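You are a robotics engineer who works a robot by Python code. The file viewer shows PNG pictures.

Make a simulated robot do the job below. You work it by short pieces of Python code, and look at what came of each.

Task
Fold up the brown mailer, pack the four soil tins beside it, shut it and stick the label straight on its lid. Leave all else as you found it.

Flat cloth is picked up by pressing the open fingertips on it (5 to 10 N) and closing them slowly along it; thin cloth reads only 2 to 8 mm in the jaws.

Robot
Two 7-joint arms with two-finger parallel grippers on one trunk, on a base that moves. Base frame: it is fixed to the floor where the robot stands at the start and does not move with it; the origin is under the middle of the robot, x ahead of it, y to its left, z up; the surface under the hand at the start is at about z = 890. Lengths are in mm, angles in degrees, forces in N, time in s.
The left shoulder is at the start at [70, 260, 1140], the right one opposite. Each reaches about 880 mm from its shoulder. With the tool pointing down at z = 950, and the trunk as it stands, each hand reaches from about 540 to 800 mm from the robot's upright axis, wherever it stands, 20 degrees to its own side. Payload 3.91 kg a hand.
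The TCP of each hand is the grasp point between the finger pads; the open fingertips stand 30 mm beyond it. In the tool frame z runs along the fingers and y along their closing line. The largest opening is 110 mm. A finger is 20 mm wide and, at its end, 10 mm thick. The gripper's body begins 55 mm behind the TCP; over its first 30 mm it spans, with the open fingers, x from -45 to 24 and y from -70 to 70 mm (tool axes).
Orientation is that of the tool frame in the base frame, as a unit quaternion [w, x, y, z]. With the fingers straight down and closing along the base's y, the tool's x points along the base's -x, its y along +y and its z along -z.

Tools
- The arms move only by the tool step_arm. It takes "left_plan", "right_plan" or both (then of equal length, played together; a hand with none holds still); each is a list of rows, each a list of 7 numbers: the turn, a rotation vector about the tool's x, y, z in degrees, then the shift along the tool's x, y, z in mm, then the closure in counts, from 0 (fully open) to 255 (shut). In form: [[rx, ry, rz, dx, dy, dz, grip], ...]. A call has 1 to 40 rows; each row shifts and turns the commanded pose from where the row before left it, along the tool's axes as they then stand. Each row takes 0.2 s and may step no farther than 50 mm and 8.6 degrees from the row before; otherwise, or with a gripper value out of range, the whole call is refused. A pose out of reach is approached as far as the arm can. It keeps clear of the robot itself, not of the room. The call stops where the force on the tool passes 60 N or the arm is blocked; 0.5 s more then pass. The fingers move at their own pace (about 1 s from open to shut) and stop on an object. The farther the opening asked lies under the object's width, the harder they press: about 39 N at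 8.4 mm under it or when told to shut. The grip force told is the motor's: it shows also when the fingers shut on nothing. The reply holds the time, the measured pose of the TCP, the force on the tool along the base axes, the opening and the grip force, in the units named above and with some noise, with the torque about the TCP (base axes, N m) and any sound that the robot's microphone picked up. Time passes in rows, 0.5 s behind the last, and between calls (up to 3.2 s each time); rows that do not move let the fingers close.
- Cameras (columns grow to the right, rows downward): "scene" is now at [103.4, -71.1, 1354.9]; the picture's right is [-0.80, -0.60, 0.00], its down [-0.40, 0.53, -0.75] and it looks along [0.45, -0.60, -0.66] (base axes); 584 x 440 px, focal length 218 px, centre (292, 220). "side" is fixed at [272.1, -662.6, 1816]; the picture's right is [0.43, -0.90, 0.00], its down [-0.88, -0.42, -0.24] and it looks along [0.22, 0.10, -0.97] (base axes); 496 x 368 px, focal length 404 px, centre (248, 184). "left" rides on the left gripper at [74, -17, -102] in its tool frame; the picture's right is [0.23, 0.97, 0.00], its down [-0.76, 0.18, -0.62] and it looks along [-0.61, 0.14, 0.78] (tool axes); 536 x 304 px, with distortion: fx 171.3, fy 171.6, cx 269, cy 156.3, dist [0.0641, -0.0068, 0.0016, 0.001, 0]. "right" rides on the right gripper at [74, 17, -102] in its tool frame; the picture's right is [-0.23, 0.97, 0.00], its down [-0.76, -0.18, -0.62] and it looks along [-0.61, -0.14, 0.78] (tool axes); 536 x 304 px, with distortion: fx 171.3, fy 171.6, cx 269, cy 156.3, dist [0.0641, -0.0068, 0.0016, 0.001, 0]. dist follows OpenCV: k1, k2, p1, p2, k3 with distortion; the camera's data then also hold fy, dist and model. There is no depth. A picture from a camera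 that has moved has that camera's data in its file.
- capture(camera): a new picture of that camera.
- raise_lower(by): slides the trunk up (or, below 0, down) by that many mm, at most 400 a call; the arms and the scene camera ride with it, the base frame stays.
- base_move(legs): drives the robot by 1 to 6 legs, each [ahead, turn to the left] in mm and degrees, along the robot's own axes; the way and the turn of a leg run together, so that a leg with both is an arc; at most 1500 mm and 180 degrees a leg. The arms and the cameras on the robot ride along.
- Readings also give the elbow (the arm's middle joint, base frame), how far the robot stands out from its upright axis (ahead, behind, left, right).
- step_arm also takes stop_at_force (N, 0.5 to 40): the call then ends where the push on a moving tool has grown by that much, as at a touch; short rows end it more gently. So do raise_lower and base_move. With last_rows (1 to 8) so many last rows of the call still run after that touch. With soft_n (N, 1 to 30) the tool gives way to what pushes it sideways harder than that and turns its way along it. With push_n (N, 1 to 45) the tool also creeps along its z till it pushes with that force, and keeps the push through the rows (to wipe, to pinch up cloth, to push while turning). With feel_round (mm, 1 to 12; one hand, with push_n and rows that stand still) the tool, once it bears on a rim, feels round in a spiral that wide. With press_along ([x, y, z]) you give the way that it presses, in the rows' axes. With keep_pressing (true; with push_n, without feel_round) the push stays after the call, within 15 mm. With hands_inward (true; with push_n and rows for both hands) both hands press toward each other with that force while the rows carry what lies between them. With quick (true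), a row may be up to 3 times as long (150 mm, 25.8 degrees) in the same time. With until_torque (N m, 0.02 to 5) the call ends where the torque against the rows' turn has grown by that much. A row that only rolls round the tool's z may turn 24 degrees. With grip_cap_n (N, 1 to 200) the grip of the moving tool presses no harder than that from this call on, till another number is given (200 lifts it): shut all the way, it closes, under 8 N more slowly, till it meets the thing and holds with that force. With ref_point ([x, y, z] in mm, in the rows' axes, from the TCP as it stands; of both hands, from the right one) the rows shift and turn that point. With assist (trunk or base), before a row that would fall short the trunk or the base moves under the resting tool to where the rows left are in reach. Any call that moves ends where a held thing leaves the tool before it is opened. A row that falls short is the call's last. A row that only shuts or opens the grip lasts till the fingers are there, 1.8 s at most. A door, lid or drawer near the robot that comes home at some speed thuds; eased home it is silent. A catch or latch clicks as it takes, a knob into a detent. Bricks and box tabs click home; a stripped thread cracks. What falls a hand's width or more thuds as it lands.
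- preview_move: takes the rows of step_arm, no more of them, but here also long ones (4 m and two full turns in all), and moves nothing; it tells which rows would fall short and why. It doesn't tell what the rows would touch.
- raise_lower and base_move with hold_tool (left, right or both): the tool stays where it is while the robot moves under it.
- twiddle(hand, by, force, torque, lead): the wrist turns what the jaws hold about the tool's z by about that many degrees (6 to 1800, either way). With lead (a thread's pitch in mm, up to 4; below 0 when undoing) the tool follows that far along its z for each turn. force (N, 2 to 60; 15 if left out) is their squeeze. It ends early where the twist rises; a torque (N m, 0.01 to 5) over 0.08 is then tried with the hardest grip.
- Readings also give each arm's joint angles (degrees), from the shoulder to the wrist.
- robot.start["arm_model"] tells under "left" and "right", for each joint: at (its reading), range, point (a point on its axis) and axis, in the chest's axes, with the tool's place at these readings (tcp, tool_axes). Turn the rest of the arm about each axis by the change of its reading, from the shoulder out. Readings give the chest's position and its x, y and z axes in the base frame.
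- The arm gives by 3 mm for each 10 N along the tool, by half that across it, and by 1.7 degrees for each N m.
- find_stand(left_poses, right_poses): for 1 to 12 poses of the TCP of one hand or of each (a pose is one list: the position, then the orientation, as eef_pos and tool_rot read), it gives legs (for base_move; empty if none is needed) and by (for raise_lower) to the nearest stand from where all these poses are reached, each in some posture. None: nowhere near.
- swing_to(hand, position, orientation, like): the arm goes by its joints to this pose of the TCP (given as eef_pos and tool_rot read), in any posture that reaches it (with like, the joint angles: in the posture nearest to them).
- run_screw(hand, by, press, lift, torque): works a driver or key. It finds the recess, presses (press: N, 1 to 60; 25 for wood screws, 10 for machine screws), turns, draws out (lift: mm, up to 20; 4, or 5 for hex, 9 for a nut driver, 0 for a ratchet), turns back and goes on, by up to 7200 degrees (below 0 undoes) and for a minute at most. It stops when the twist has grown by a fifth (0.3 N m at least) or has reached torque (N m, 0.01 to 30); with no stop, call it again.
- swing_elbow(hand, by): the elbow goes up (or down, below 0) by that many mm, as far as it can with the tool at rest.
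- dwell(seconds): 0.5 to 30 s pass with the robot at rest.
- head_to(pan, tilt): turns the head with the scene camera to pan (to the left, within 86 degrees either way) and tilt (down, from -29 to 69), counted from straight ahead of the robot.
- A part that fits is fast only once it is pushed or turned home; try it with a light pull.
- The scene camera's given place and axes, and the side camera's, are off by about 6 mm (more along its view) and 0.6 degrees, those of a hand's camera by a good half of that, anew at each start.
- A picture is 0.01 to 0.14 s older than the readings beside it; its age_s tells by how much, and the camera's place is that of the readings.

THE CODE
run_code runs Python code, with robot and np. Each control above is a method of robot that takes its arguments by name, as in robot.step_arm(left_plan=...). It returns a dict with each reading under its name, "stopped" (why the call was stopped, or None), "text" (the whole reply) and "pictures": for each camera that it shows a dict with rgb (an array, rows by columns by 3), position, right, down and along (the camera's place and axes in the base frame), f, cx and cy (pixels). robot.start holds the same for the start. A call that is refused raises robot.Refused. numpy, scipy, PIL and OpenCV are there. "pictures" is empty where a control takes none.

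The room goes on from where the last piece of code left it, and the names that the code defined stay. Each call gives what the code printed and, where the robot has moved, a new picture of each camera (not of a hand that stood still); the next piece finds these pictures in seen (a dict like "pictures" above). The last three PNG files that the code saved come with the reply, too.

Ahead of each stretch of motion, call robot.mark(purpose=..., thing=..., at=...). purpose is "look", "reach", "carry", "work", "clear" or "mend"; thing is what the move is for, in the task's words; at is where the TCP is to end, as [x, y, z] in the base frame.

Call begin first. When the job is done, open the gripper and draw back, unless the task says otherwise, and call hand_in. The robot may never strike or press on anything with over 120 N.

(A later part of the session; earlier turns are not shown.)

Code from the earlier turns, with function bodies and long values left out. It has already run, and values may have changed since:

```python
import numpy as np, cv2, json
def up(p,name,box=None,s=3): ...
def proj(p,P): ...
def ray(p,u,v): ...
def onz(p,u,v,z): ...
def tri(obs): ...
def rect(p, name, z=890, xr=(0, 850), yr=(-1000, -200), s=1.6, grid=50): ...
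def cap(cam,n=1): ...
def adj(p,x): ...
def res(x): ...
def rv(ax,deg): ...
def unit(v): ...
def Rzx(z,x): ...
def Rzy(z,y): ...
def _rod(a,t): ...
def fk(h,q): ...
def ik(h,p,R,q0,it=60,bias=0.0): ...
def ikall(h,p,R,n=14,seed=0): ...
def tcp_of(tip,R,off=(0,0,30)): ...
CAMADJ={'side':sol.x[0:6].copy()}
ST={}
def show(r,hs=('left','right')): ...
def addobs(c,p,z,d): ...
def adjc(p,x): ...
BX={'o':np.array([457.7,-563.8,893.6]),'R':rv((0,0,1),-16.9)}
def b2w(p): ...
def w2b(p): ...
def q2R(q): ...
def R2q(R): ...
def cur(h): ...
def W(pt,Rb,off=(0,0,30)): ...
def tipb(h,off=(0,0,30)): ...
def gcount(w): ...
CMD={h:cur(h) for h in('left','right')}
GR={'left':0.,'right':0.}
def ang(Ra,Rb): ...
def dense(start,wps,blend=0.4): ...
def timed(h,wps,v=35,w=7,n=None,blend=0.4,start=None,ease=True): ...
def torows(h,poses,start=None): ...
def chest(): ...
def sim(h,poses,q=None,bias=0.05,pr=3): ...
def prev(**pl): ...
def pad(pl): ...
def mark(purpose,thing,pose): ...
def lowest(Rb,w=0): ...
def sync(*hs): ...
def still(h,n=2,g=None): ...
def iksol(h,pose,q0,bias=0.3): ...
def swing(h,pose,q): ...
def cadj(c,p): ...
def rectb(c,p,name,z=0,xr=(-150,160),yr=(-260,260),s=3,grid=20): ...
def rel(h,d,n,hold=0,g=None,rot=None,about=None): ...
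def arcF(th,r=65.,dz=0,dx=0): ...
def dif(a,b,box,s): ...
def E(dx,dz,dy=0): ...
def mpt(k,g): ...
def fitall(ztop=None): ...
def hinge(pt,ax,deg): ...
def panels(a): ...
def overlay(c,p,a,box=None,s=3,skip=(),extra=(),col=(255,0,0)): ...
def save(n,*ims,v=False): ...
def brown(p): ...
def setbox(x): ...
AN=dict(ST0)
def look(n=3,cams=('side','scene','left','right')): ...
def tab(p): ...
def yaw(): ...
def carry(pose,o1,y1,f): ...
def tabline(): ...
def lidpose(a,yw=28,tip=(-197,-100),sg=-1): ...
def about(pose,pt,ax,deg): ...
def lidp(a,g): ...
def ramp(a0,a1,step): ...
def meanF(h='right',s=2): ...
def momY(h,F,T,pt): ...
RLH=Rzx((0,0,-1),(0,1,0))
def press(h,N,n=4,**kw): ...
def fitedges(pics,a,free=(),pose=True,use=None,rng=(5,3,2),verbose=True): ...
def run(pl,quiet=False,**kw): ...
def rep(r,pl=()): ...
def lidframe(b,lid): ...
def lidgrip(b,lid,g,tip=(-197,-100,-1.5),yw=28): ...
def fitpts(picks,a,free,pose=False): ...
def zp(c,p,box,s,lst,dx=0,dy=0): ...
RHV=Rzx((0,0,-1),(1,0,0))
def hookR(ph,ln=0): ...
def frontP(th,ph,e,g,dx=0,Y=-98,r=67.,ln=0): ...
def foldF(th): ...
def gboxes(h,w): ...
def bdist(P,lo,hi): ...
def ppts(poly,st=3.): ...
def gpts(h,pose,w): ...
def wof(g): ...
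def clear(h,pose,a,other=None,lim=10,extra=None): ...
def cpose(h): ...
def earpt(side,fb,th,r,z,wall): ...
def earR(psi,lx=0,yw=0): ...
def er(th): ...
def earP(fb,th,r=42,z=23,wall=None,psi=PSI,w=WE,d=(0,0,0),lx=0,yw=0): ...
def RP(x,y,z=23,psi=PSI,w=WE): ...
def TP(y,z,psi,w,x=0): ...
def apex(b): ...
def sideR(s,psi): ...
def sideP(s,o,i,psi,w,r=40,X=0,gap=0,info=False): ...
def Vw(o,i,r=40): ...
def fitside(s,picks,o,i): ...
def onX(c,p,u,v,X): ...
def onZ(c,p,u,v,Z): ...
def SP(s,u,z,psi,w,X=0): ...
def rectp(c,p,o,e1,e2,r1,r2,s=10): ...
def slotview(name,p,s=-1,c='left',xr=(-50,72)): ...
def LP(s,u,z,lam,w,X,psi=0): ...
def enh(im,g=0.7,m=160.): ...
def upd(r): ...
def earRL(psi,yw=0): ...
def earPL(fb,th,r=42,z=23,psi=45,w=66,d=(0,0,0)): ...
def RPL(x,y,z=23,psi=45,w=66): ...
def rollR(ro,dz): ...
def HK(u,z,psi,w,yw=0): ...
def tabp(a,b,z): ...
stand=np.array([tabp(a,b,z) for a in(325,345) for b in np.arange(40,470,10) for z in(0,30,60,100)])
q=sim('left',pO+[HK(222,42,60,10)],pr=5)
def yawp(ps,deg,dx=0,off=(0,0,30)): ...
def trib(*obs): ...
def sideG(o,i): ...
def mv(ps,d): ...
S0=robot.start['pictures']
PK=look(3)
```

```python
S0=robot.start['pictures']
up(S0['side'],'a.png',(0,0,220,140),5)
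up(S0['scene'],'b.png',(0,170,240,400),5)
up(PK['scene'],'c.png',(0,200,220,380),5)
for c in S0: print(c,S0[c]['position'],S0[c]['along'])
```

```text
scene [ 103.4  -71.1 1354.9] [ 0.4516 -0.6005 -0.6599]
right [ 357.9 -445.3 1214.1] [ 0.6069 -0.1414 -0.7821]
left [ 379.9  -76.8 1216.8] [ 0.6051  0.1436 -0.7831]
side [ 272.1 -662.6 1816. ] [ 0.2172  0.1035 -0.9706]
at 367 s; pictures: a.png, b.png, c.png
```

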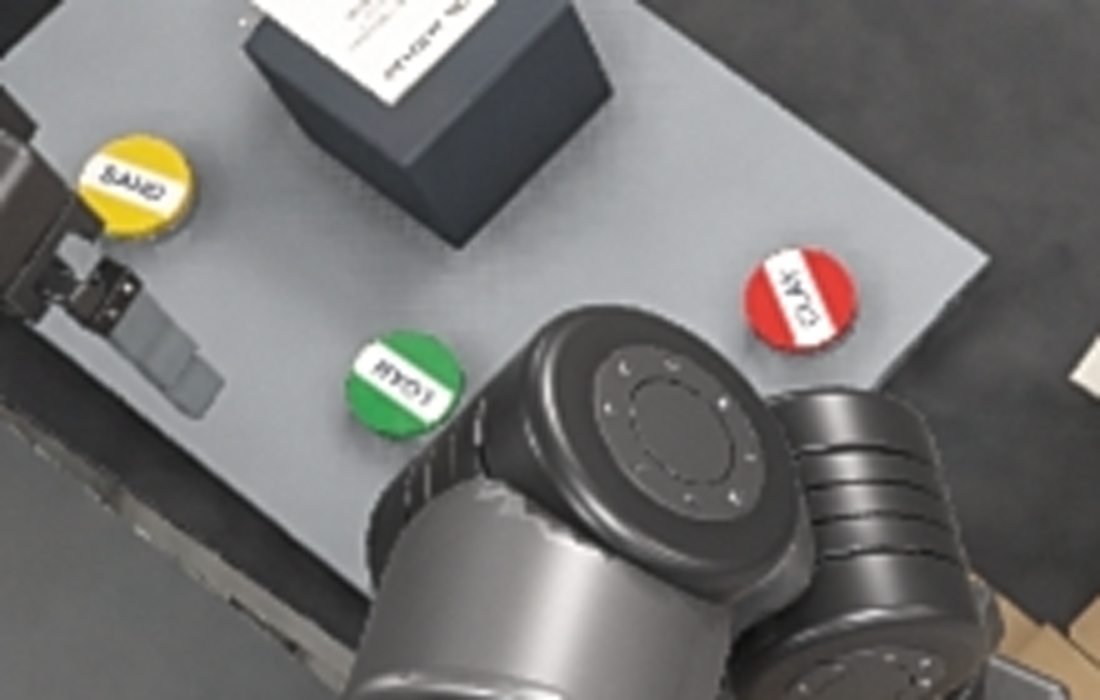

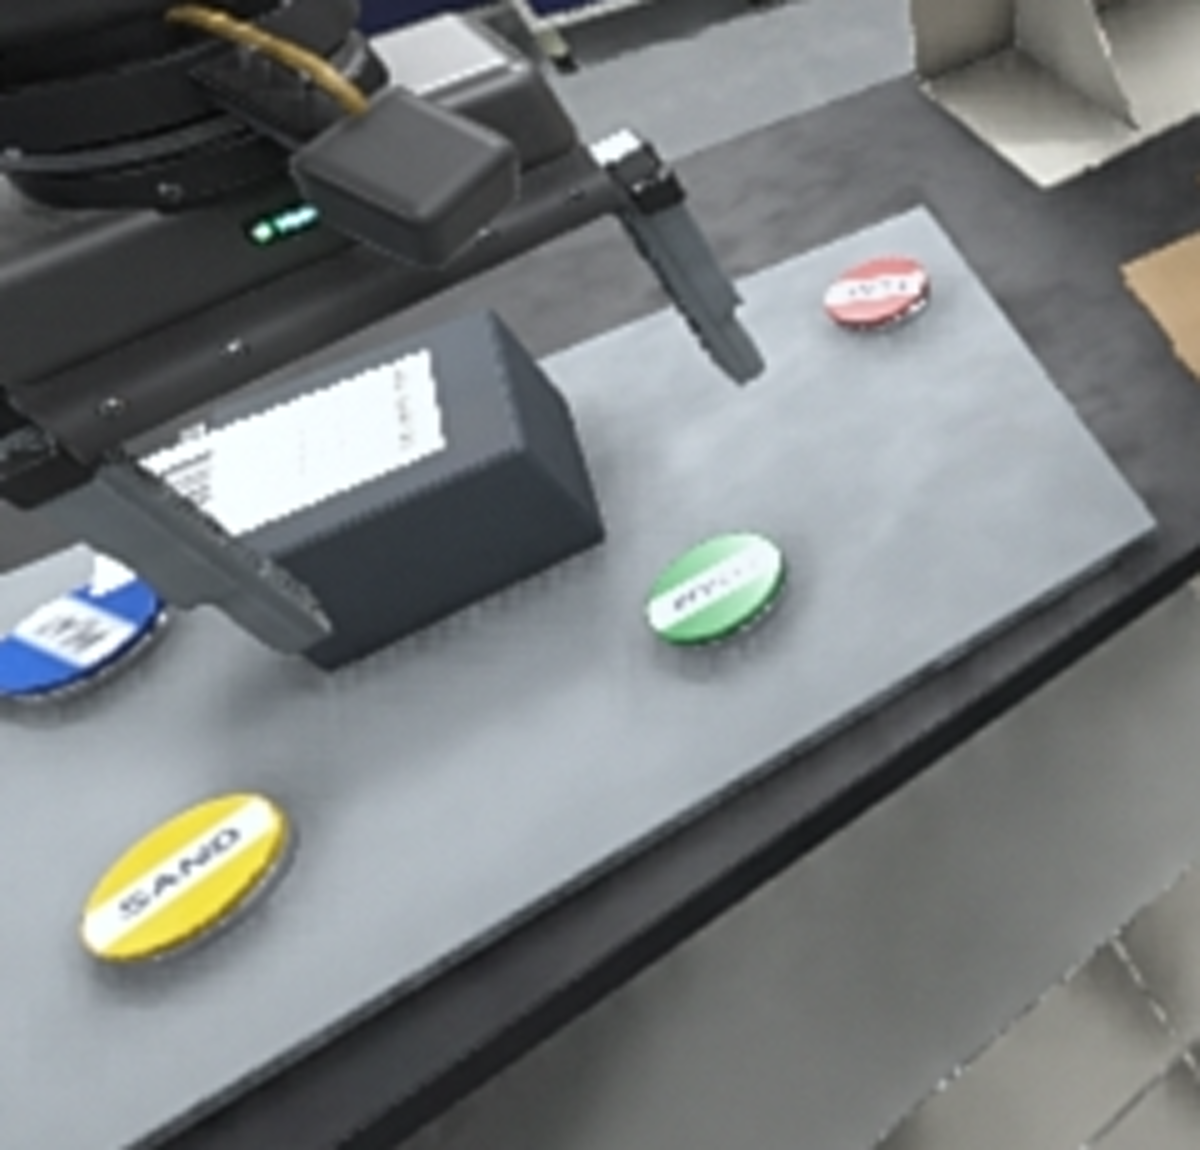

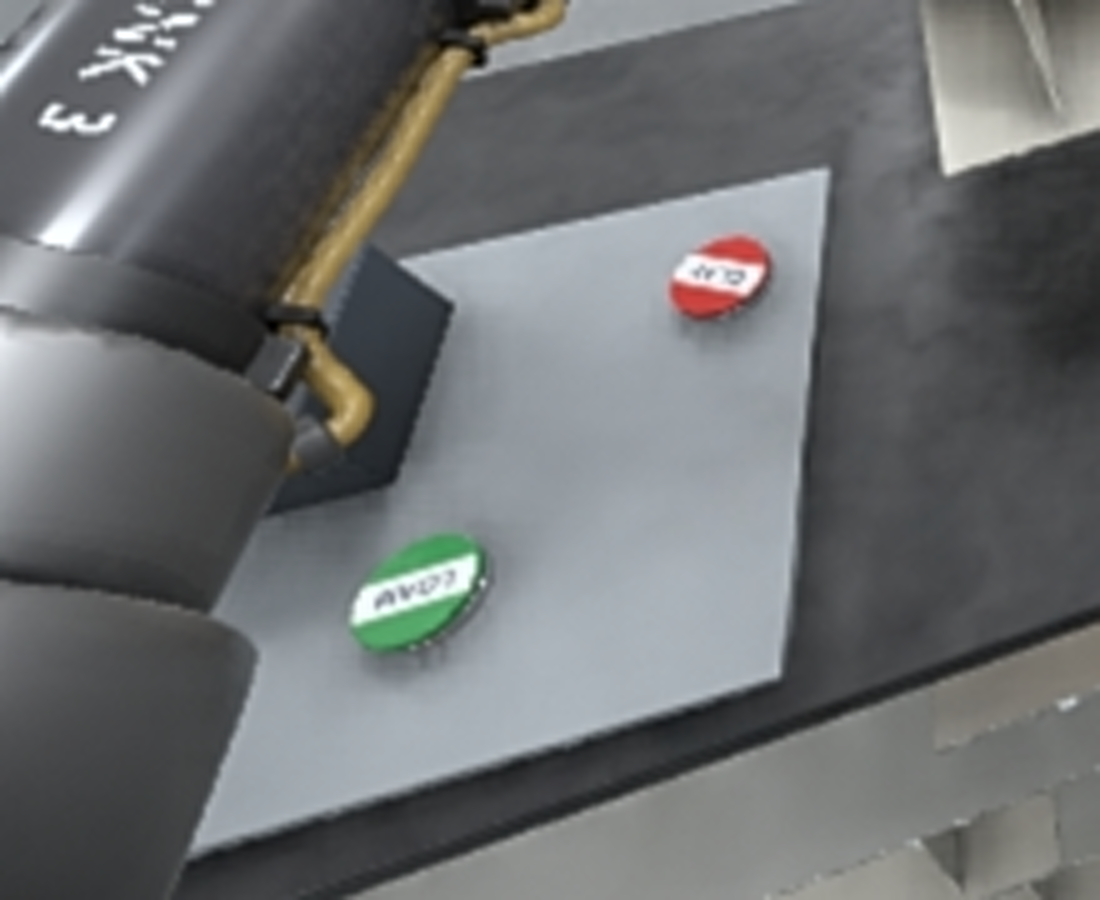

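```python
def triw(*obs):
    P,e=tri([(cadj(c,p),u,v) for c,p,u,v in obs]);return P.round(1),e
sd,s0,s1,l0=S0['side'],S0['scene'],PK['scene'],S0['left']
T_={'CLAY':[('side',sd,160,59.6),('scene',s0,175.2,228.2),('scene',s1,144,255.4)],
'LOAM':[('side',sd,81,76.8),('scene',s0,142.8,287.2),('scene',s1,83.6,318.4)],
'SAND':[('side',sd,27.4,37),('scene',s0,36.8,345.2)],
'matfar':[('side',sd,198,51.8),('scene',s0,184.2,211),('scene',s1,165.8,233.8)],
'matnear':[('side',PK['side'],265/2.4,355/2.4),('scene',s0,231.4,274.6),('scene',s1,155.8,335.4)],
'btopNR':[('side',sd,81.2,33.2),('scene',s0,104.2,260)],
'bfootNR':[('side',sd,91.8,49.6),('scene',s0,120.8,277.6),('scene',s1,78.4,296.8)],
'bfootFR':[('side',sd,122.4,18.6),('scene',s1,90.8,261.2)],
'labNR':[('side',sd,78.2,21),('scene',s0,89.2,259.4)]}
for k,v in T_.items():
    P,e=triw(*v);print(k,P,e,'tab',tab(P).round(1),'box',w2b(P).round(1))
up(l0,'a.png',None,2.2)
up(S0['right'],'b.png',None,2.2)
```

```text
CLAY [ 667.8 -230.7  910.1] [1.7, 0.5, 1.7] tab [268.5 597.9] box [-21.3 449.2  18. ]
LOAM [541.5 -77.5 911. ] [0.8, 1.1, 1.7] tab [119.8 729.4] box [-207.   519.5   18.9]
SAND [577.6 103.5 910.9] [0.8, 0.8] tab [127.1 913.8] box [-265.4  694.6   18.8]
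matfar [ 735.9 -300.   897.3] [0.6, 1.5, 2.0] tab [346.6 540.1] box [ 72.2 422.8   5.2]
matnear [ 415.3 -229.   897.9] [1.1, 1.1, 1.0] tab [ 18.8 560. ] box [-241.4  325.4    5.8]
btopNR [622.1 -56.1 970.9] [0.4, 0.4] tab [196.  763.2] box [-147.6  578.1   78.8]
bfootNR [620.8 -56.9 902. ] [1.5, 0.5, 1.4] tab [194.9 762.2] box [-148.3  576.8    9.9]
bfootFR [736.1 -79.5 897.7] [1.8, 1.8] tab [312.3 757.9] box [-37.  614.3   5.6]
labNR [645.  -36.3 975.4] [1.0, 1.0] tab [215.5 786.3] box [-137.5  606.7   83.3]
at 367 s; pictures: a.png, b.png
```

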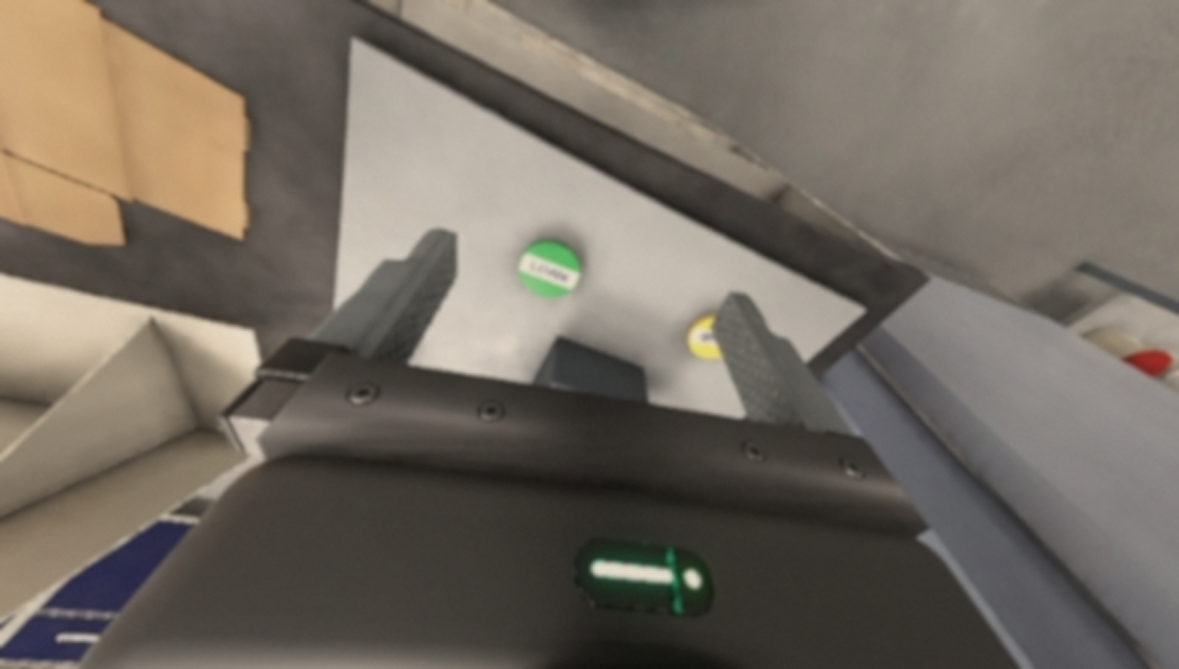

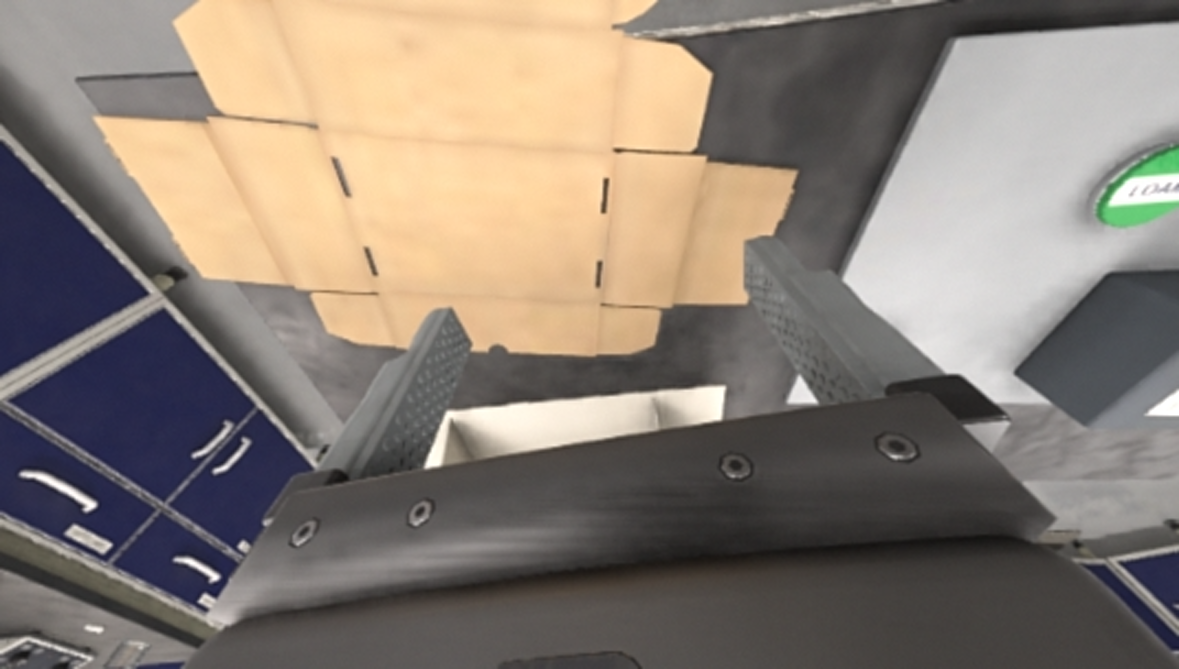

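```python
q0=cadj('scene',s0)
for n,u,v,z in [('blue',14,295,911),('labNR',89.2,259.4,973),('labFR',86,240,973),('labNL',19.4,289,973),('labNmid',47,277,973),('labFmid',28,263,973),('btopNR',104.2,260,972),('btopFR',98.4,232,972),('bfootNL',65.8,304.2,898),('bfootNR',120.8,277.6,898)]:
    P=onz(q0,u,v,z);print(n,P.round(1),tab(P).round(1))
qs=cadj('side',sd)
for n,u,v,z in [('btopNL',48.8,9.4,972),('btopNR',81.2,33.2,972),('labNR',78.2,21,973),('labN2',50.6,0,973),('labR2',99,0,973)]:
    P=onz(qs,u,v,z);print('side',n,P.round(1),tab(P).round(1))
q1=cadj('scene',s1)
for u,v in[(365,90),(430,150),(584,260)]:
    P=onz(q1,u,v,900);print('other bench',P.round(),w2b(P).round())
ql=cadj('left',l0)
for u,v in[(925/2.2,270/2.2),(865/2.2,312/2.2),(815/2.2,370/2.2)]:
    P=onz(ql,u,v,893);print('left end',P.round(),tab(P).round())
print(w2b([26.7,-395.8,0]),chest()[0],stand.shape,RHV,RLH)
```

```text
blue [751.1 107.2 911. ] [297.9 944.6]
labNR [647.  -36.8 973. ] [217.6 786.2]
labFR [721.9 -53.8 973. ] [294.2 781.1]
labNL [670.7  73.8 973. ] [223.7 899. ]
labNmid [662.9  33.  973. ] [222.4 857.6]
labFmid [741.5  48.3 973. ] [297.6 884.9]
btopNR [620.1 -56.3 972. ] [194.1 762.6]
btopFR [731.2 -82.8 972. ] [308.  753.8]
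bfootNL [648.3  47.  898. ] [205.8 869.1]
bfootNR [625.6 -57.3 898. ] [199.7 762.6]
side btopNL [643.7  48.1 972. ] [201.1 869.4]
side btopNR [621.9 -56.5 972. ] [195.9 762.7]
side labNR [646.8 -33.4 973. ] [216.8 789.5]
side labN2 [667.5  57.5 973. ] [223.1 882.5]
side labR2 [718.8 -48.1 973. ] [290.3 786.2]
other bench [ 1392. -1771.   900.] [1371. -529.    8.]
other bench [  635. -1517.   900.] [ 588. -684.    8.]
other bench [  -10. -1412.   900.] [ -24. -913.    8.]
left end [474. 265. 893.] [-1.000e+00  1.057e+03]
left end [527. 244. 893.] [  55. 1045.]
left end [609. 244. 893.] [ 137. 1057.]
[-496.02123735  -12.24570615 -892.08283323] [  23.1 -396.2 1285.3] (344, 3) [[ 1.  0.  0.]
 [ 0. -1.  0.]
 [ 0.  0. -1.]] [[ 0.  1.  0.]
 [ 1. -0.  0.]
 [ 0.  0. -1.]]
at 367 s; pictures: none, as the robot has not moved
```

```python
def Rw(head,lean=0):
    "vertical hand, camera toward world heading, wrist leaning toward the camera side"
    return rv((0,0,1),head)@rv((0,1,0),lean)@RHV if lean else rv((0,0,1),head)@RHV
def Ww(pt,R,w,off=(0,0,30)): return (np.array(pt,float)-R@np.array(off,float),R,gcount(w))
def Wb(pt,Rb,w,off=(0,0,30)): return W(pt,Rb,off)+(gcount(w),)
def boxpts(c0,e1,e2,e3,st=6):
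    g=[np.linspace(0,1,max(2,int(np.linalg.norm(e)/st)+1)) for e in(e1,e2,e3)]
    A,B,C=np.meshgrid(*g,indexing='ij');m=(A%1==0)|(B%1==0)|(C%1==0)
    return np.array(c0)+A[m][:,None]*e1+B[m][:,None]*e2+C[m][:,None]*e3
la=np.array([np.cos(np.radians(-12.5)),np.sin(np.radians(-12.5)),0]);lb=np.array([-la[1],la[0],0]);ez=np.array([0,0,1.])
OBS={'stand':stand,'block':boxpts((621,-56.5,898),116*la,108*lb,75*ez),'label':boxpts((646.5,-35.5,973),76*la,115*lb,1*ez,4)}
TIN={'CLAY':np.array([667.8,-230.7,910.5]),'LOAM':np.array([541.5,-77.5,911.]),'SAND':np.array([577.6,103.5,911.]),'blue':np.array([751,107,911.])}
print(Rw(0,12)[:,2])
pr_,Rr_=cur('right');pl_,Rl_=cur('left')
RbR=BX['R'].T@Rr_
Rpl=Rw(0,12)   # box-frame orientation for placing
pickC=Ww(np.r_[TIN['CLAY'][:2],902],Rw(-22,12),76)
preC=(pickC[0]+[0,0,70],pickC[1],pickC[2])
# right: unload, open, rise, go to the side of the dust flap
r0=(pr_+[0,0,1.0],Rr_,GR['right']);r1=(pr_+[0,0,3.0],Rr_,gcount(32))
RP=timed('right',[r0],n=3,ease=False)+[r1,(pr_+[0,0,6.0],Rr_,gcount(32)),(pr_+[0,0,10.0],Rr_,gcount(32))]
parkR=Wb((-70,-215,175),earR(45),36)
rw=[Wb((-12,-106,60),Rw(0,28),32),Wb((-5,-110,110),Rw(0,20),32),Wb((-10,-205,150),earR(25,0,40),36),parkR]
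RP2=timed('right',rw,v=32,w=7,start=RP[-1])
LP_=[(CMD['left'][0],CMD['left'][1],GR['left'])]*2+[(pl_,Rl_,GR['left'])]*2+[(pl_,Rl_,gcount(32)),(pl_+[0,0,2.],Rl_,gcount(32)),(pl_+[0,0,6.],Rl_,gcount(32))]
lw=[Wb((0,105,60),Rw(0,2),32),Wb((2,110,112),Rw(1,6),36),Wb((0,260,112),Rw(4,12),76),preC]
LP2=timed('left',lw,v=36,w=7,start=LP_[-1])
print(len(RP),len(RP2),len(LP_),len(LP2))
RA=RP+RP2;LA=LP_+LP2
for i in range(0,max(len(RA),len(LA))):
    a=RA[min(i,len(RA)-1)];b=LA[min(i,len(LA)-1)]
    print(i,'R',w2b(a[0]+30*a[1][:,2]).round(),clear('right',a,AN,b,8,OBS),'L',w2b(b[0]+30*b[1][:,2]).round(),clear('left',b,AN,None,8,OBS))
sim('right',RA);sim('left',LA)
pp=pad({'left':LA,'right':RA});prev(**pp)
```

```text
[-0.20791169  0.         -0.9781476 ]
6 18 7 14
0 R [ -29. -108.    3.] ['base/f- -2', 'f/cam 1', 'eFR/body -7', 'eBR/f- 2', 'oR/body -9', 'iR/body -10', 'bench -2'] L [  0. 108.  10.] ['eFL/f+ 0', 'eBL/f+ 0', 'oL/k- 2', 'iL/f+ -3']
1 R [ -27. -108.    7.] ['base/f- 1', 'f/cam 6', 'eFR/body -3', 'eBR/f- 2', 'oR/body -6', 'iR/body -5', 'bench 2'] L [  0. 108.  10.] ['eFL/f+ 0', 'eBL/f+ 0', 'oL/k- 2', 'iL/f+ -3']
2 R [ -25. -108.   11.] ['base/f- 5', 'eFR/body 1', 'eBR/f- 2', 'oR/body -2', 'iR/body -2', 'bench 6'] L [ -3. 105.  11.] ['eFL/k- 2', 'eBL/k- 2', 'oL/k- 0', 'iL/f+ -1']
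3 R [ -25. -108.   13.] ['base/f- 6', 'eFR/body 3', 'oR/body -1', 'iR/body -0', 'bench 8'] L [ -3. 105.  11.] ['eFL/k- 2', 'eBL/k- 2', 'oL/k- 0', 'iL/f+ -1']
4 R [ -25. -108.   16.] ['eFR/body 6', 'oR/body 2', 'iR/body 2'] L [ -3. 105.  11.] []
5 R [ -25. -108.   20.] ['oR/body 6', 'iR/body 6'] L [ -3. 105.  13.] []
6 R [ -22. -107.   29.] [] L [ -3. 105.  17.] []
7 R [ -16. -107.   49.] [] L [ -2. 105.  27.] []
8 R [  -9. -108.   80.] [] L [ -1. 105.  52.] []
9 R [  -7. -116.  106.] [] L [  1. 108.  88.] []
10 R [  -7. -130.  117.] [] L [  2. 132. 109.] []
11 R [  -8. -143.  124.] [] L [  1. 168. 112.] []
12 R [  -9. -156.  129.] [] L [  1. 203. 112.] []
13 R [  -9. -169.  135.] [] L [ -0. 239. 111.] []
14 R [ -11. -181.  140.] [] L [ -3. 274. 108.] []
15 R [ -14. -191.  146.] [] L [ -6. 310. 103.] []
16 R [ -19. -199.  150.] [] L [-10. 344.  98.] []
17 R [ -25. -205.  155.] [] L [-13. 379.  92.] []
18 R [ -34. -208.  159.] [] L [-17. 414.  86.] []
19 R [ -43. -209.  163.] [] L [-20. 439.  82.] []
20 R [ -52. -211.  167.] [] L [-21. 449.  80.] []
21 R [ -61. -213.  171.] [] L [-21. 449.  80.] []
22 R [ -67. -214.  174.] [] L [-21. 449.  80.] []
23 R [ -70. -215.  175.] [] L [-21. 449.  80.] []
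0 [  90  -11 -141   53  -72   60  -36] err 0.0 marg 6 elbow [ -62. -185.  368.] wr [ 81. -51. 240.]
3 [  92   -8 -137   57  -71   56  -32] err 0.0 marg 10 elbow [ -58. -201.  384.] wr [ 79. -59. 258.]
6 [  94   -6 -134   62  -71   53  -30] err 0.0 marg 13 elbow [ -55. -215.  400.] wr [ 78. -65. 279.]
9 [ 104    7 -119   82  -70   38  -14] err 0.0 marg 14 elbow [ -59. -296.  470.] wr [  53. -109.  384.]
12 [ 105   20 -114   90  -68   36    5] err 0.0 marg 16 elbow [ -74. -377.  474.] wr [  49. -189.  408.]
15 [ 104   32 -110   97  -66   34   23] err 0.0 marg 18 elbow [-103. -452.  466.] wr [  32. -267.  419.]
18 [ 101   46 -103  108  -60   30   43] err 0.0 marg 24 elbow [-149. -526.  440.] wr [  -9. -340.  416.]
21 [ 94  60 -95 120 -51  23  62] err 0.0 marg 24 elbow [-213. -586.  406.] wr [ -72. -399.  397.]
23 [ 91  64 -92 124 -48  20  68] err 0.0 marg 20 elbow [-236. -601.  396.] wr [ -95. -415.  389.]
0 [  95   11 -118   98  -66    1   -4] err 0.0 marg 18 elbow [-52. 291. 414.] wr [ -2.  89. 307.]
3 [  94   12 -117   99  -66    0   -4] err 0.0 marg 18 elbow [-52. 297. 410.] wr [ -5.  92. 308.]
6 [  95   12 -116   99  -67    1   -4] err 0.0 marg 17 elbow [-53. 299. 413.] wr [ -5.  92. 314.]
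9 [ 102   15 -113   99  -69   13   -6] err 0.0 marg 15 elbow [-61. 316. 462.] wr [  5. 106. 384.]
12 [ 107   26 -118  100  -71   21  -16] err 0.0 marg 13 elbow [-88. 387. 484.] wr [ 24. 197. 405.]
15 [ 108   37 -123   98  -72   22  -28] err 0.0 marg 12 elbow [-123.  455.  478.] wr [ 30. 299. 394.]
18 [ 108   48 -127   92  -74   20  -43] err 0.0 marg 10 elbow [-163.  509.  462.] wr [ 26. 401. 376.]
20 [ 107   51 -127   88  -76   20  -48] err 0.0 marg 8 elbow [-176.  523.  454.] wr [ 25. 436. 370.]
every row is in reach
at 367 s; pictures: scene, side
```

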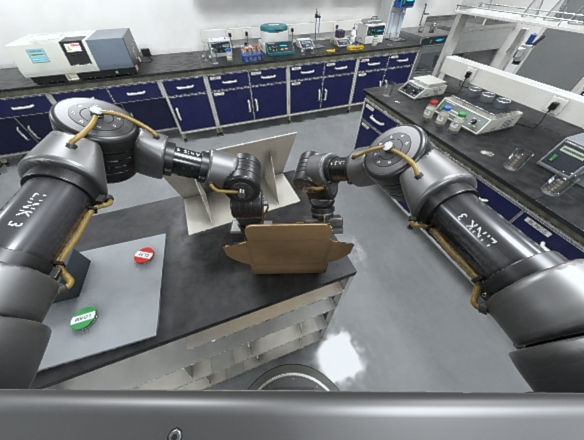

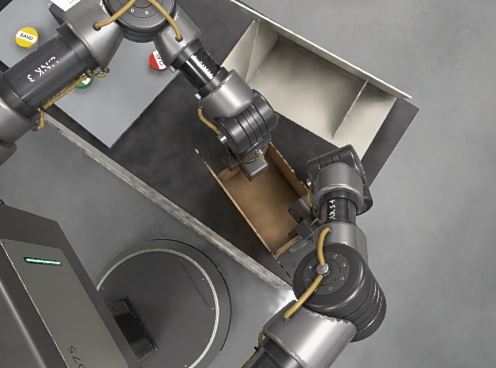

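```python
am=robot.start['arm_model']['left'];print([j['range'] for j in (am['joints'] if isinstance(am,dict) and 'joints' in am else am)] if True else 0)
PICK={'CLAY':(-22,12),'LOAM':(0,12),'SAND':(15,8),'blue':(35,8)}
SLOT={'CLAY':(-33,-46),'LOAM':(-33,34),'SAND':(26,-34),'blue':(26,46)}
def pickp(n,w=76,dz=0): return Ww(np.r_[TIN[n][:2],902+dz],Rw(*PICK[n]),w)
def slotp(n,w,dz=0): return Wb(SLOT[n]+(4.5+dz,),Rw(0,PICK[n][1]),w)
import io,contextlib
def simq(h,poses,q=None):
    c,C=chest();q=np.array(ST[h+'_joint angles']) if q is None else q;mm=99;ee=0
    for ps in poses:
        q,e,m,P=ik(h,C.T@(ps[0]-c),C.T@ps[1],q,it=10,bias=0.05);mm=min(mm,m);ee=max(ee,e)
    return q,mm,ee,c+C@P[3],c+C@P[4]
q=simq('left',LA)[0];st=LA[-1]
for n in PICK:
    ps=timed('left',[pickp(n,76,100),pickp(n)],start=st);q,mm,ee,el,wr=simq('left',ps,q);st=ps[-1]
    print(n,'pick',q.round(),round(mm),round(ee,1),'elbow tab',tab(el).round(),el[2].round(),clear('left',st,AN,None,25,OBS))
    ps=timed('left',[pickp(n,56,100),slotp(n,56,100),slotp(n,62)],start=st);q,mm,ee,el,wr=simq('left',ps,q);st=ps[-1]
    print(n,'slot',q.round(),round(mm),round(ee,1),clear('left',st,AN,None,25,OBS))
```

```text
Traceback (most recent call last):
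  File "code144", line 2, in <module>
    am=robot.start['arm_model']['left'];print([j['range'] for j in (am['joints'] if isinstance(am,dict) and 'joints' in am else am)] if True else 0)
                                               ~^^^^^^^^^
TypeError: string indices must be integers, not 'str'
at 367 s; pictures: none, as the robot has not moved
```

```python
am=robot.start['arm_model']['left'];print({k:(v if k=='range' else type(v).__name__) for k,v in am.items()})
PICK={'CLAY':(-22,12),'LOAM':(0,12),'SAND':(15,8),'blue':(35,8)}
SLOT={'CLAY':(-33,-46),'LOAM':(-33,34),'SAND':(26,-34),'blue':(26,46)}
def pickp(n,w=76,dz=0): return Ww(np.r_[TIN[n][:2],902+dz],Rw(*PICK[n]),w)
def slotp(n,w,dz=0): return Wb(SLOT[n]+(4.5+dz,),Rw(0,PICK[n][1]),w)
def simq(h,poses,q=None):
    c,C=chest();q=np.array(ST[h+'_joint angles']) if q is None else q;mm=99;ee=0
    for ps in poses:
        q,e,m,P=ik(h,C.T@(ps[0]-c),C.T@ps[1],q,it=10,bias=0.05);mm=min(mm,m);ee=max(ee,e)
    return q,mm,ee,c+C@P[3],c+C@P[4]
q=simq('left',LA)[0];st=LA[-1]
for n in PICK:
    ps=timed('left',[pickp(n,76,100),pickp(n)],start=st);q,mm,ee,el,wr=simq('left',ps,q);st=ps[-1]
    print(n,'pick',q.round(),round(mm),round(ee,1),'elbow tab',tab(el).round(),el[2].round(),clear('left',st,AN,None,25,OBS))
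    ps=timed('left',[pickp(n,56,100),slotp(n,56,100),slotp(n,62)],start=st);q,mm,ee,el,wr=simq('left',ps,q);st=ps[-1]
    print(n,'slot',q.round(),round(mm),round(ee,1),clear('left',st,AN,None,25,OBS))
```

```text
{'at': 'list', 'range': [[-66.0, 170.0], [-23.0, 147.0], [-147.0, 147.0], [2.0, 144.0], [-84.0, 84.0], [-115.0, 115.0], [-172.0, 172.0]], 'point': 'list', 'axis': 'list', 'slides': 'list', 'tcp': 'list', 'tool_axes': 'list'}
CLAY pick [  96.   50. -123.   84.  -72.   15.  -50.] 6 0.0 elbow tab [159. 715.] 1297.0 ['bench 10']
CLAY slot [  92.   -9. -118.   75.  -64.   21.   -4.] 4 0.0 ['base/f+ 2', 'b/f+ 25', 'lid/body 14', 'eFR/k+ 22', 'eBR/k+ 11', 'oR/body 13', 'iR/k+ 8', 'dR/body 14', 'bench 5']
LOAM pick [  98.   84. -121.  111.  -76.    3.  -35.] 0 47.7 elbow tab [ 12. 877.] 1280.0 ['block/cam 21', 'label/cam 20', 'bench 10']
LOAM slot [  93.    3. -117.   87.  -64.   16.   -5.] 0 64.7 ['base/f- 2', 'b/f+ 25', 'lid/body 14', 'eBL/k- 23', 'oL/body 13', 'iL/body 13', 'dL/body 14', 'bench 5']
SAND pick [ 49.  96. -77.  82. -70.  12. -58.] 0 104.6 elbow tab [-49. 907.] 1296.0 ['block/body 17', 'bench 11']
SAND slot [  92.  -10. -120.   64.  -65.   22.  -13.] 0 168.4 ['base/f+ 3', 'f/body 22', 'eFR/body 20', 'oR/body 16', 'iR/body 15', 'bench 5']
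blue pick [  75.   56. -147.   11.  -43.   75.  -34.] 0 207.0 elbow tab [122. 760.] 1201.0 ['block/body 21', 'label/body 18', 'bench 11']
blue slot [  93.    2. -118.   77.  -65.   17.  -14.] 0 212.2 ['base/f+ 3', 'f/body 22', 'eFL/k- 11', 'oL/k- 13', 'iL/k- 8', 'bench 5']
at 367 s; pictures: none, as the robot has not moved
```

```python
def pv(h,poses):
    r=robot.preview_move(**{h+'_plan':torows(h,poses)});return r['text']
up0=Wb((2,110,112),Rw(1,6),36)
for n in PICK:
    for ln in(12,0,-10):
        PICK[n]=(PICK[n][0],ln)
        print(n,ln,pv('left',[up0,Wb((0,260,112),Rw(4,ln),76),pickp(n,76,100),pickp(n),pickp(n,56,100),Wb((0,260,112),Rw(4,ln),76),slotp(n,56,100),slotp(n,56)])[:600])
```

```text
CLAY 12 left hand would fall short: row 7, 8 (row 7: the arm would meet the other arm; short by 41.0 mm and 1.0 degrees; the last pose is in reach with the trunk moved by -300.0 mm; with assist the robot looks for a place from which the rows are in reach)
CLAY 0 left hand would fall short: row 7, 8 (row 7: the arm would meet the other arm; short by 34.0 mm and 0.0 degrees; another posture of the arm reaches the last pose; with assist the robot looks for a place from which the rows are in reach)
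CLAY -10 left hand would fall short: row 7, 8 (row 7: the arm would meet the other arm; short by 19.0 mm and 0.0 degrees; another posture of the arm reaches the last pose; with assist the robot looks for a place from which the rows are in reach)
LOAM 12 left hand would fall short: row 3, 5 (row 3: joint 3, 5 at its end (1 is at the shoulder); short by 38.0 mm and 3.0 degrees; another posture of the arm reaches the last pose; with assist the robot looks for a place from which the rows are in reach)
LOAM 0 left hand would fall short: row 3, 4, 7, 8 (row 3: joint 3, 5 at its end (1 is at the shoulder); short by 50.0 mm and 4.0 degrees; another posture of the arm reaches the last pose; with assist the robot looks for a place from which the rows are in reach)
LOAM -10 left hand would fall short: row 3, 4, 7, 8 (row 3: joint 3, 5 at its end (1 is at the shoulder); short by 60.0 mm and 5.0 degrees; another posture of the arm reaches the last pose; with assist the robot looks for a place from which the rows are in reach)
SAND 12 left hand would fall short: row 3, 4, 5, 6, 7, 8 (row 3: joint 3, 5 at its end (1 is at the shoulder); short by 202.0 mm and 16.0 degrees; the last pose is in reach with the trunk moved by -300.0 mm; with assist the robot looks for a place from which the rows are in reach)
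SAND 0 left hand would fall short: row 3, 4, 5, 6, 7, 8 (row 3: joint 3, 5 at its end (1 is at the shoulder); short by 214.0 mm and 17.0 degrees; the last pose is in reach with the trunk moved by -300.0 mm; with assist the robot looks for a place from which the rows are in reach)
SAND -10 left hand would fall short: row 3, 4, 5, 6, 7, 8 (row 3: joint 3, 5 at its end (1 is at the shoulder); short by 224.0 mm and 18.0 degrees; another posture of the arm reaches the last pose; with assist the robot looks for a place from which the rows are in reach)
blue 12 left hand would fall short: row 3, 4, 5, 6, 7, 8 (row 3: joint 3, 5 at its end (1 is at the shoulder); short by 70.0 mm and 8.0 degrees; another posture of the arm reaches the last pose; with assist the robot looks for a place from which the rows are in reach)
blue 0 left hand would fall short: row 7, 8 (row 7: the arm would meet the other arm; short by 11.0 mm and 0.0 degrees; another posture of the arm reaches the last pose; with assist the robot looks for a place from which the rows are in reach)
blue -10 every row is in reach
at 367 s; pictures: scene, side
```

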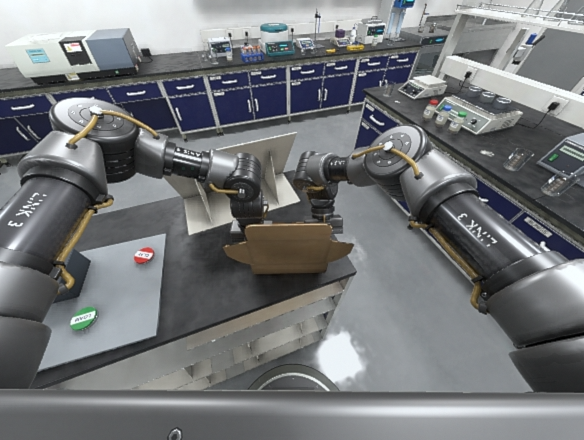

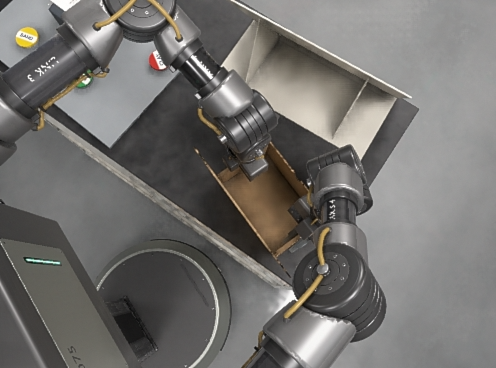

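```python
c0,C0=chest();print(c0,C0.round(3))
def stance(dturn=0,dz=0,dx=0,dy=0):
    Rr=rv((0,0,1),dturn) if dturn else np.eye(3);o=np.array([26.7,-395.8,0]);return o+Rr@(c0-o)+[dx,dy,dz],Rr@C0
def best(h,ps,S,q0):
    c,C=S;q,e,m,P=ik(h,C.T@(ps[0]-c),C.T@ps[1],q0,it=60,bias=0.08)
    return q,(m if e<1 else -e),c+C@P[3],c+C@P[4]
qL=np.array(ST['left_joint angles'],float)
PICK={'CLAY':(-22,12),'LOAM':(0,12),'SAND':(15,8),'blue':(35,8)}
tests=[('slotR',slotp('CLAY',56)),('slotRup',slotp('CLAY',56,100)),('slotF',slotp('SAND',56)),('slotFup',slotp('SAND',56,100))]
for n in PICK:tests+=[(n,pickp(n)),(n+'up',pickp(n,56,60))]
print([t[0] for t in tests])
for dt in(0,10,20,30):
    for dz in(-70,0,70,140):
        S=stance(dt,dz);print(dt,dz,[int(round(best('left',ps,S,qL)[1])) for n,ps in tests])
```

```text
[  23.1 -396.2 1285.3] [[ 0.867  0.499 -0.004]
 [-0.499  0.867  0.001]
 [ 0.004  0.     1.   ]]
['slotR', 'slotRup', 'slotF', 'slotFup', 'CLAY', 'CLAYup', 'LOAM', 'LOAMup', 'SAND', 'SANDup', 'blue', 'blueup']
0 -70 [15, 16, 14, 14, 6, 4, -69, -180, 5, 21, -237, -463]
0 0 [14, 15, 13, 14, 10, 7, 6, -50, 11, 4, -85, -206]
0 70 [13, 15, 11, 14, 14, 10, 17, 8, 26, 13, -63, -72]
0 140 [9, 13, 4, 12, 18, 14, 27, 19, 38, 28, -59, -76]
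10 -70 [0, 1, -44, -32, 9, 7, 3, -3, -27, -76, -283, -414]
10 0 [-16, 1, -76, -36, 11, 9, 8, 4, 7, -18, -169, -264]
10 70 [-62, -5, -130, -59, 13, 11, 15, 9, 18, 8, -204, -196]
10 140 [-143, -38, -170, -106, 16, 13, 21, 16, 27, 19, -146, -193]
20 -70 [-186, -161, -355, -206, 9, 8, 8, 6, 3, -2, -271, -325]
20 0 [-216, -177, -350, -379, 10, 9, 11, 9, 9, 4, -294, -282]
20 70 [-277, -201, -291, -352, 12, 10, 15, 12, 15, 10, -248, -242]
20 140 [-302, -240, -353, -282, -8, 13, 18, 15, 22, 16, -196, -244]
30 -70 [-327, -291, -375, -336, -39, -57, 11, 10, 7, 4, -315, -312]
30 0 [-361, -315, -410, -362, -88, -42, 13, 11, 10, 7, -331, -313]
30 70 [-404, -345, -422, -394, -195, -100, 14, 13, 14, 11, -294, -326]
30 140 [-422, -384, -408, -426, -335, -214, 17, 15, 22, 15, -284, -289]
at 367 s; pictures: none, as the robot has not moved
```

```python
qB=np.array([100,70,-125,50,-60,0,-60.])
for dz in(0,30,50,70):
    S=stance(0,dz);print('dz',dz)
    for n,opts in[('LOAM',[(0,12),(20,12),(-20,12),(40,12)]),('SAND',[(15,8),(15,0),(40,8),(60,8)]),('blue',[(35,0),(35,-3),(35,-6),(60,-4),(78,-4)])]:
        o=[]
        for hd,ln in opts:
            p0=Ww(np.r_[TIN[n][:2],902],Rw(hd,ln),70);p1=(p0[0]+[0,0,40],p0[1])
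            o.append(((hd,ln),int(best('left',p0,S,qB)[1]),int(best('left',p1,S,qB)[1])))
        print('  ',n,o)
for hd,ln in[(35,0),(35,-3),(35,-6),(60,-4),(78,-4),(10,-4)]:
    print(hd,ln,clear('left',Ww(np.r_[TIN['blue'][:2],902],Rw(hd,ln),72),AN,None,25,OBS))
```

```text
dz 0
   LOAM [((0, 12), 5, -15), ((20, 12), 8, 1), ((-20, 12), 3, -25), ((40, 12), 13, 5)]
   SAND [((15, 8), 10, 4), ((15, 0), 19, 14), ((40, 8), 14, 8), ((60, 8), 18, 12)]
   blue [((35, 0), 16, 9), ((35, -3), 14, 8), ((35, -6), 15, 9), ((60, -4), 13, 7), ((78, -4), 12, 6)]
dz 30
   LOAM [((0, 12), 10, 3), ((20, 12), 14, 6), ((-20, 12), 8, 1), ((40, 12), 19, 11)]
   SAND [((15, 8), 17, 8), ((15, 0), 26, 18), ((40, 8), 21, 12), ((60, 8), 25, 16)]
   blue [((35, 0), 21, 14), ((35, -3), 18, 12), ((35, -6), 20, 14), ((60, -4), 17, 11), ((78, -4), 17, 10)]
dz 50
   LOAM [((0, 12), 14, 7), ((20, 12), 17, 10), ((-20, 12), 11, 5), ((40, 12), 22, 15)]
   SAND [((15, 8), 21, 12), ((15, 0), 31, 21), ((40, 8), 25, 16), ((60, 8), 29, 20)]
   blue [((35, 0), 20, 18), ((35, -3), 22, 15), ((35, -6), 23, 17), ((60, -4), 20, 14), ((78, -4), 21, 13)]
dz 70
   LOAM [((0, 12), 17, 10), ((20, 12), 21, 14), ((-20, 12), 14, 8), ((40, 12), 26, 19)]
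   SAND [((15, 8), 26, 17), ((15, 0), 35, 26), ((40, 8), 30, 21), ((60, 8), 34, 25)]
   blue [((35, 0), 17, 21), ((35, -3), 23, 18), ((35, -6), 25, 20), ((60, -4), 23, 17), ((78, -4), 21, 17)]
35 0 ['block/body 14', 'label/body 13', 'bench 12']
35 -3 ['block/body 11', 'label/body 10', 'bench 11']
35 -6 ['block/body 9', 'label/body 8', 'bench 11']
60 -4 ['block/body 18', 'label/body 9', 'bench 11']
78 -4 ['label/body 9', 'bench 11']
10 -4 ['block/body 10', 'label/k+ -3', 'bench 11']
at 367 s; pictures: none, as the robot has not moved
```

```python
PICK={'CLAY':(-22,12),'LOAM':(10,12),'SAND':(15,0),'blue':(35,0)}
robot.mark(purpose='clear',thing='brown mailer',at=[float(round(x,1)) for x in pr_+[0,0,85]])
LP_=[(CMD['left'][0],CMD['left'][1],GR['left'])]+[(pl_,Rl_,GR['left'])]*2+[(pl_,Rl_,gcount(32)),(pl_+[0,0,2.],Rl_,gcount(32)),(pl_+[0,0,8.],Rl_,gcount(32))]
r=run({'left':LP_,'right':RP})
```

```text
t=368.8 stop=None []
  left tip [ -3.4 104.6  19. ] F [-0.1 -0.   0.7] T [-0.01  0.   -0.02] w 32.4 g 0.1 q [  96   12 -118  100  -65    1   -2] elb [-49. 296. 421.]  err [-0.2 -0.7  0.3] 0.4deg
  right tip [ -24.8 -107.8   21.6] F [-0.3 -0.1  0.1] T [ 0.   -0.02 -0.01] w 31.3 g 0.1 q [  92   -7 -134   59  -74   54  -33] elb [ -51. -207.  387.]  err [ 0.2 -0.1  1.8] 0.3deg
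at 369 s; pictures: scene, right, left, side
```

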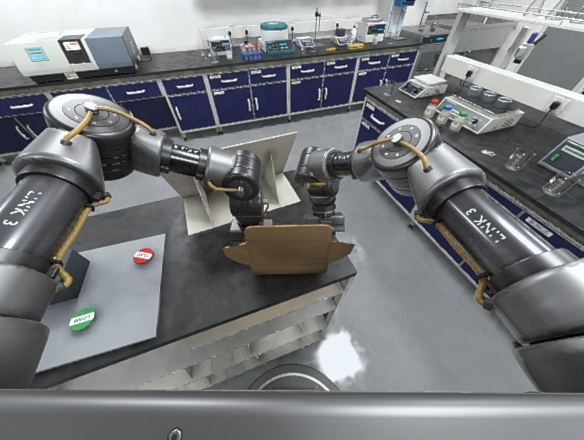

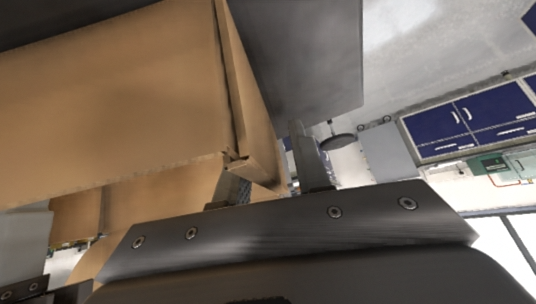

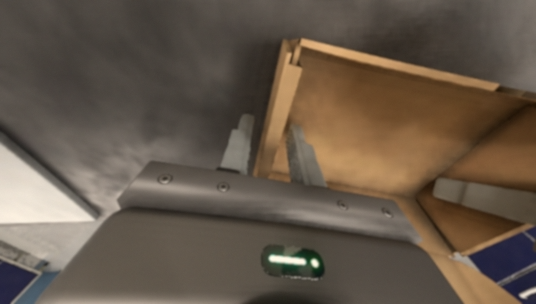

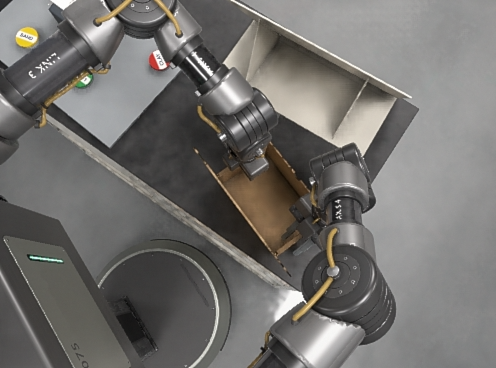

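```python
def trunk(by,**kw):
    r=robot.raise_lower(by=by,**kw);upd(r);sync('left','right');rep(r);return r
r=trunk(75)
PK=look(4)
up(PK['right'],'a.png',(60,0,400,230),3.4)
up(PK['left'],'b.png',(180,20,536,280),3.2)
up(PK['side'],'c.png',(180,120,340,300),6)
```

```text
t=370.3 stop=None []
  left tip [ -3.7 103.7  93.4] F [-0.   0.1 -0.6] T [0.02 0.02 0.02] w 32.4 g 0.0 q [  97   12 -118  101  -65    2   -2] elb [-51. 297. 496.] 
  right tip [ -23.5 -107.7   94.4] F [ 0.2 -0.5 -0.1] T [0.03 0.01 0.  ] w 31.3 g 0.1 q [  93   -7 -135   60  -71   55  -31] elb [ -51. -209.  468.]
at 370 s; pictures: scene, right, left, side, a.png, b.png, c.png
```

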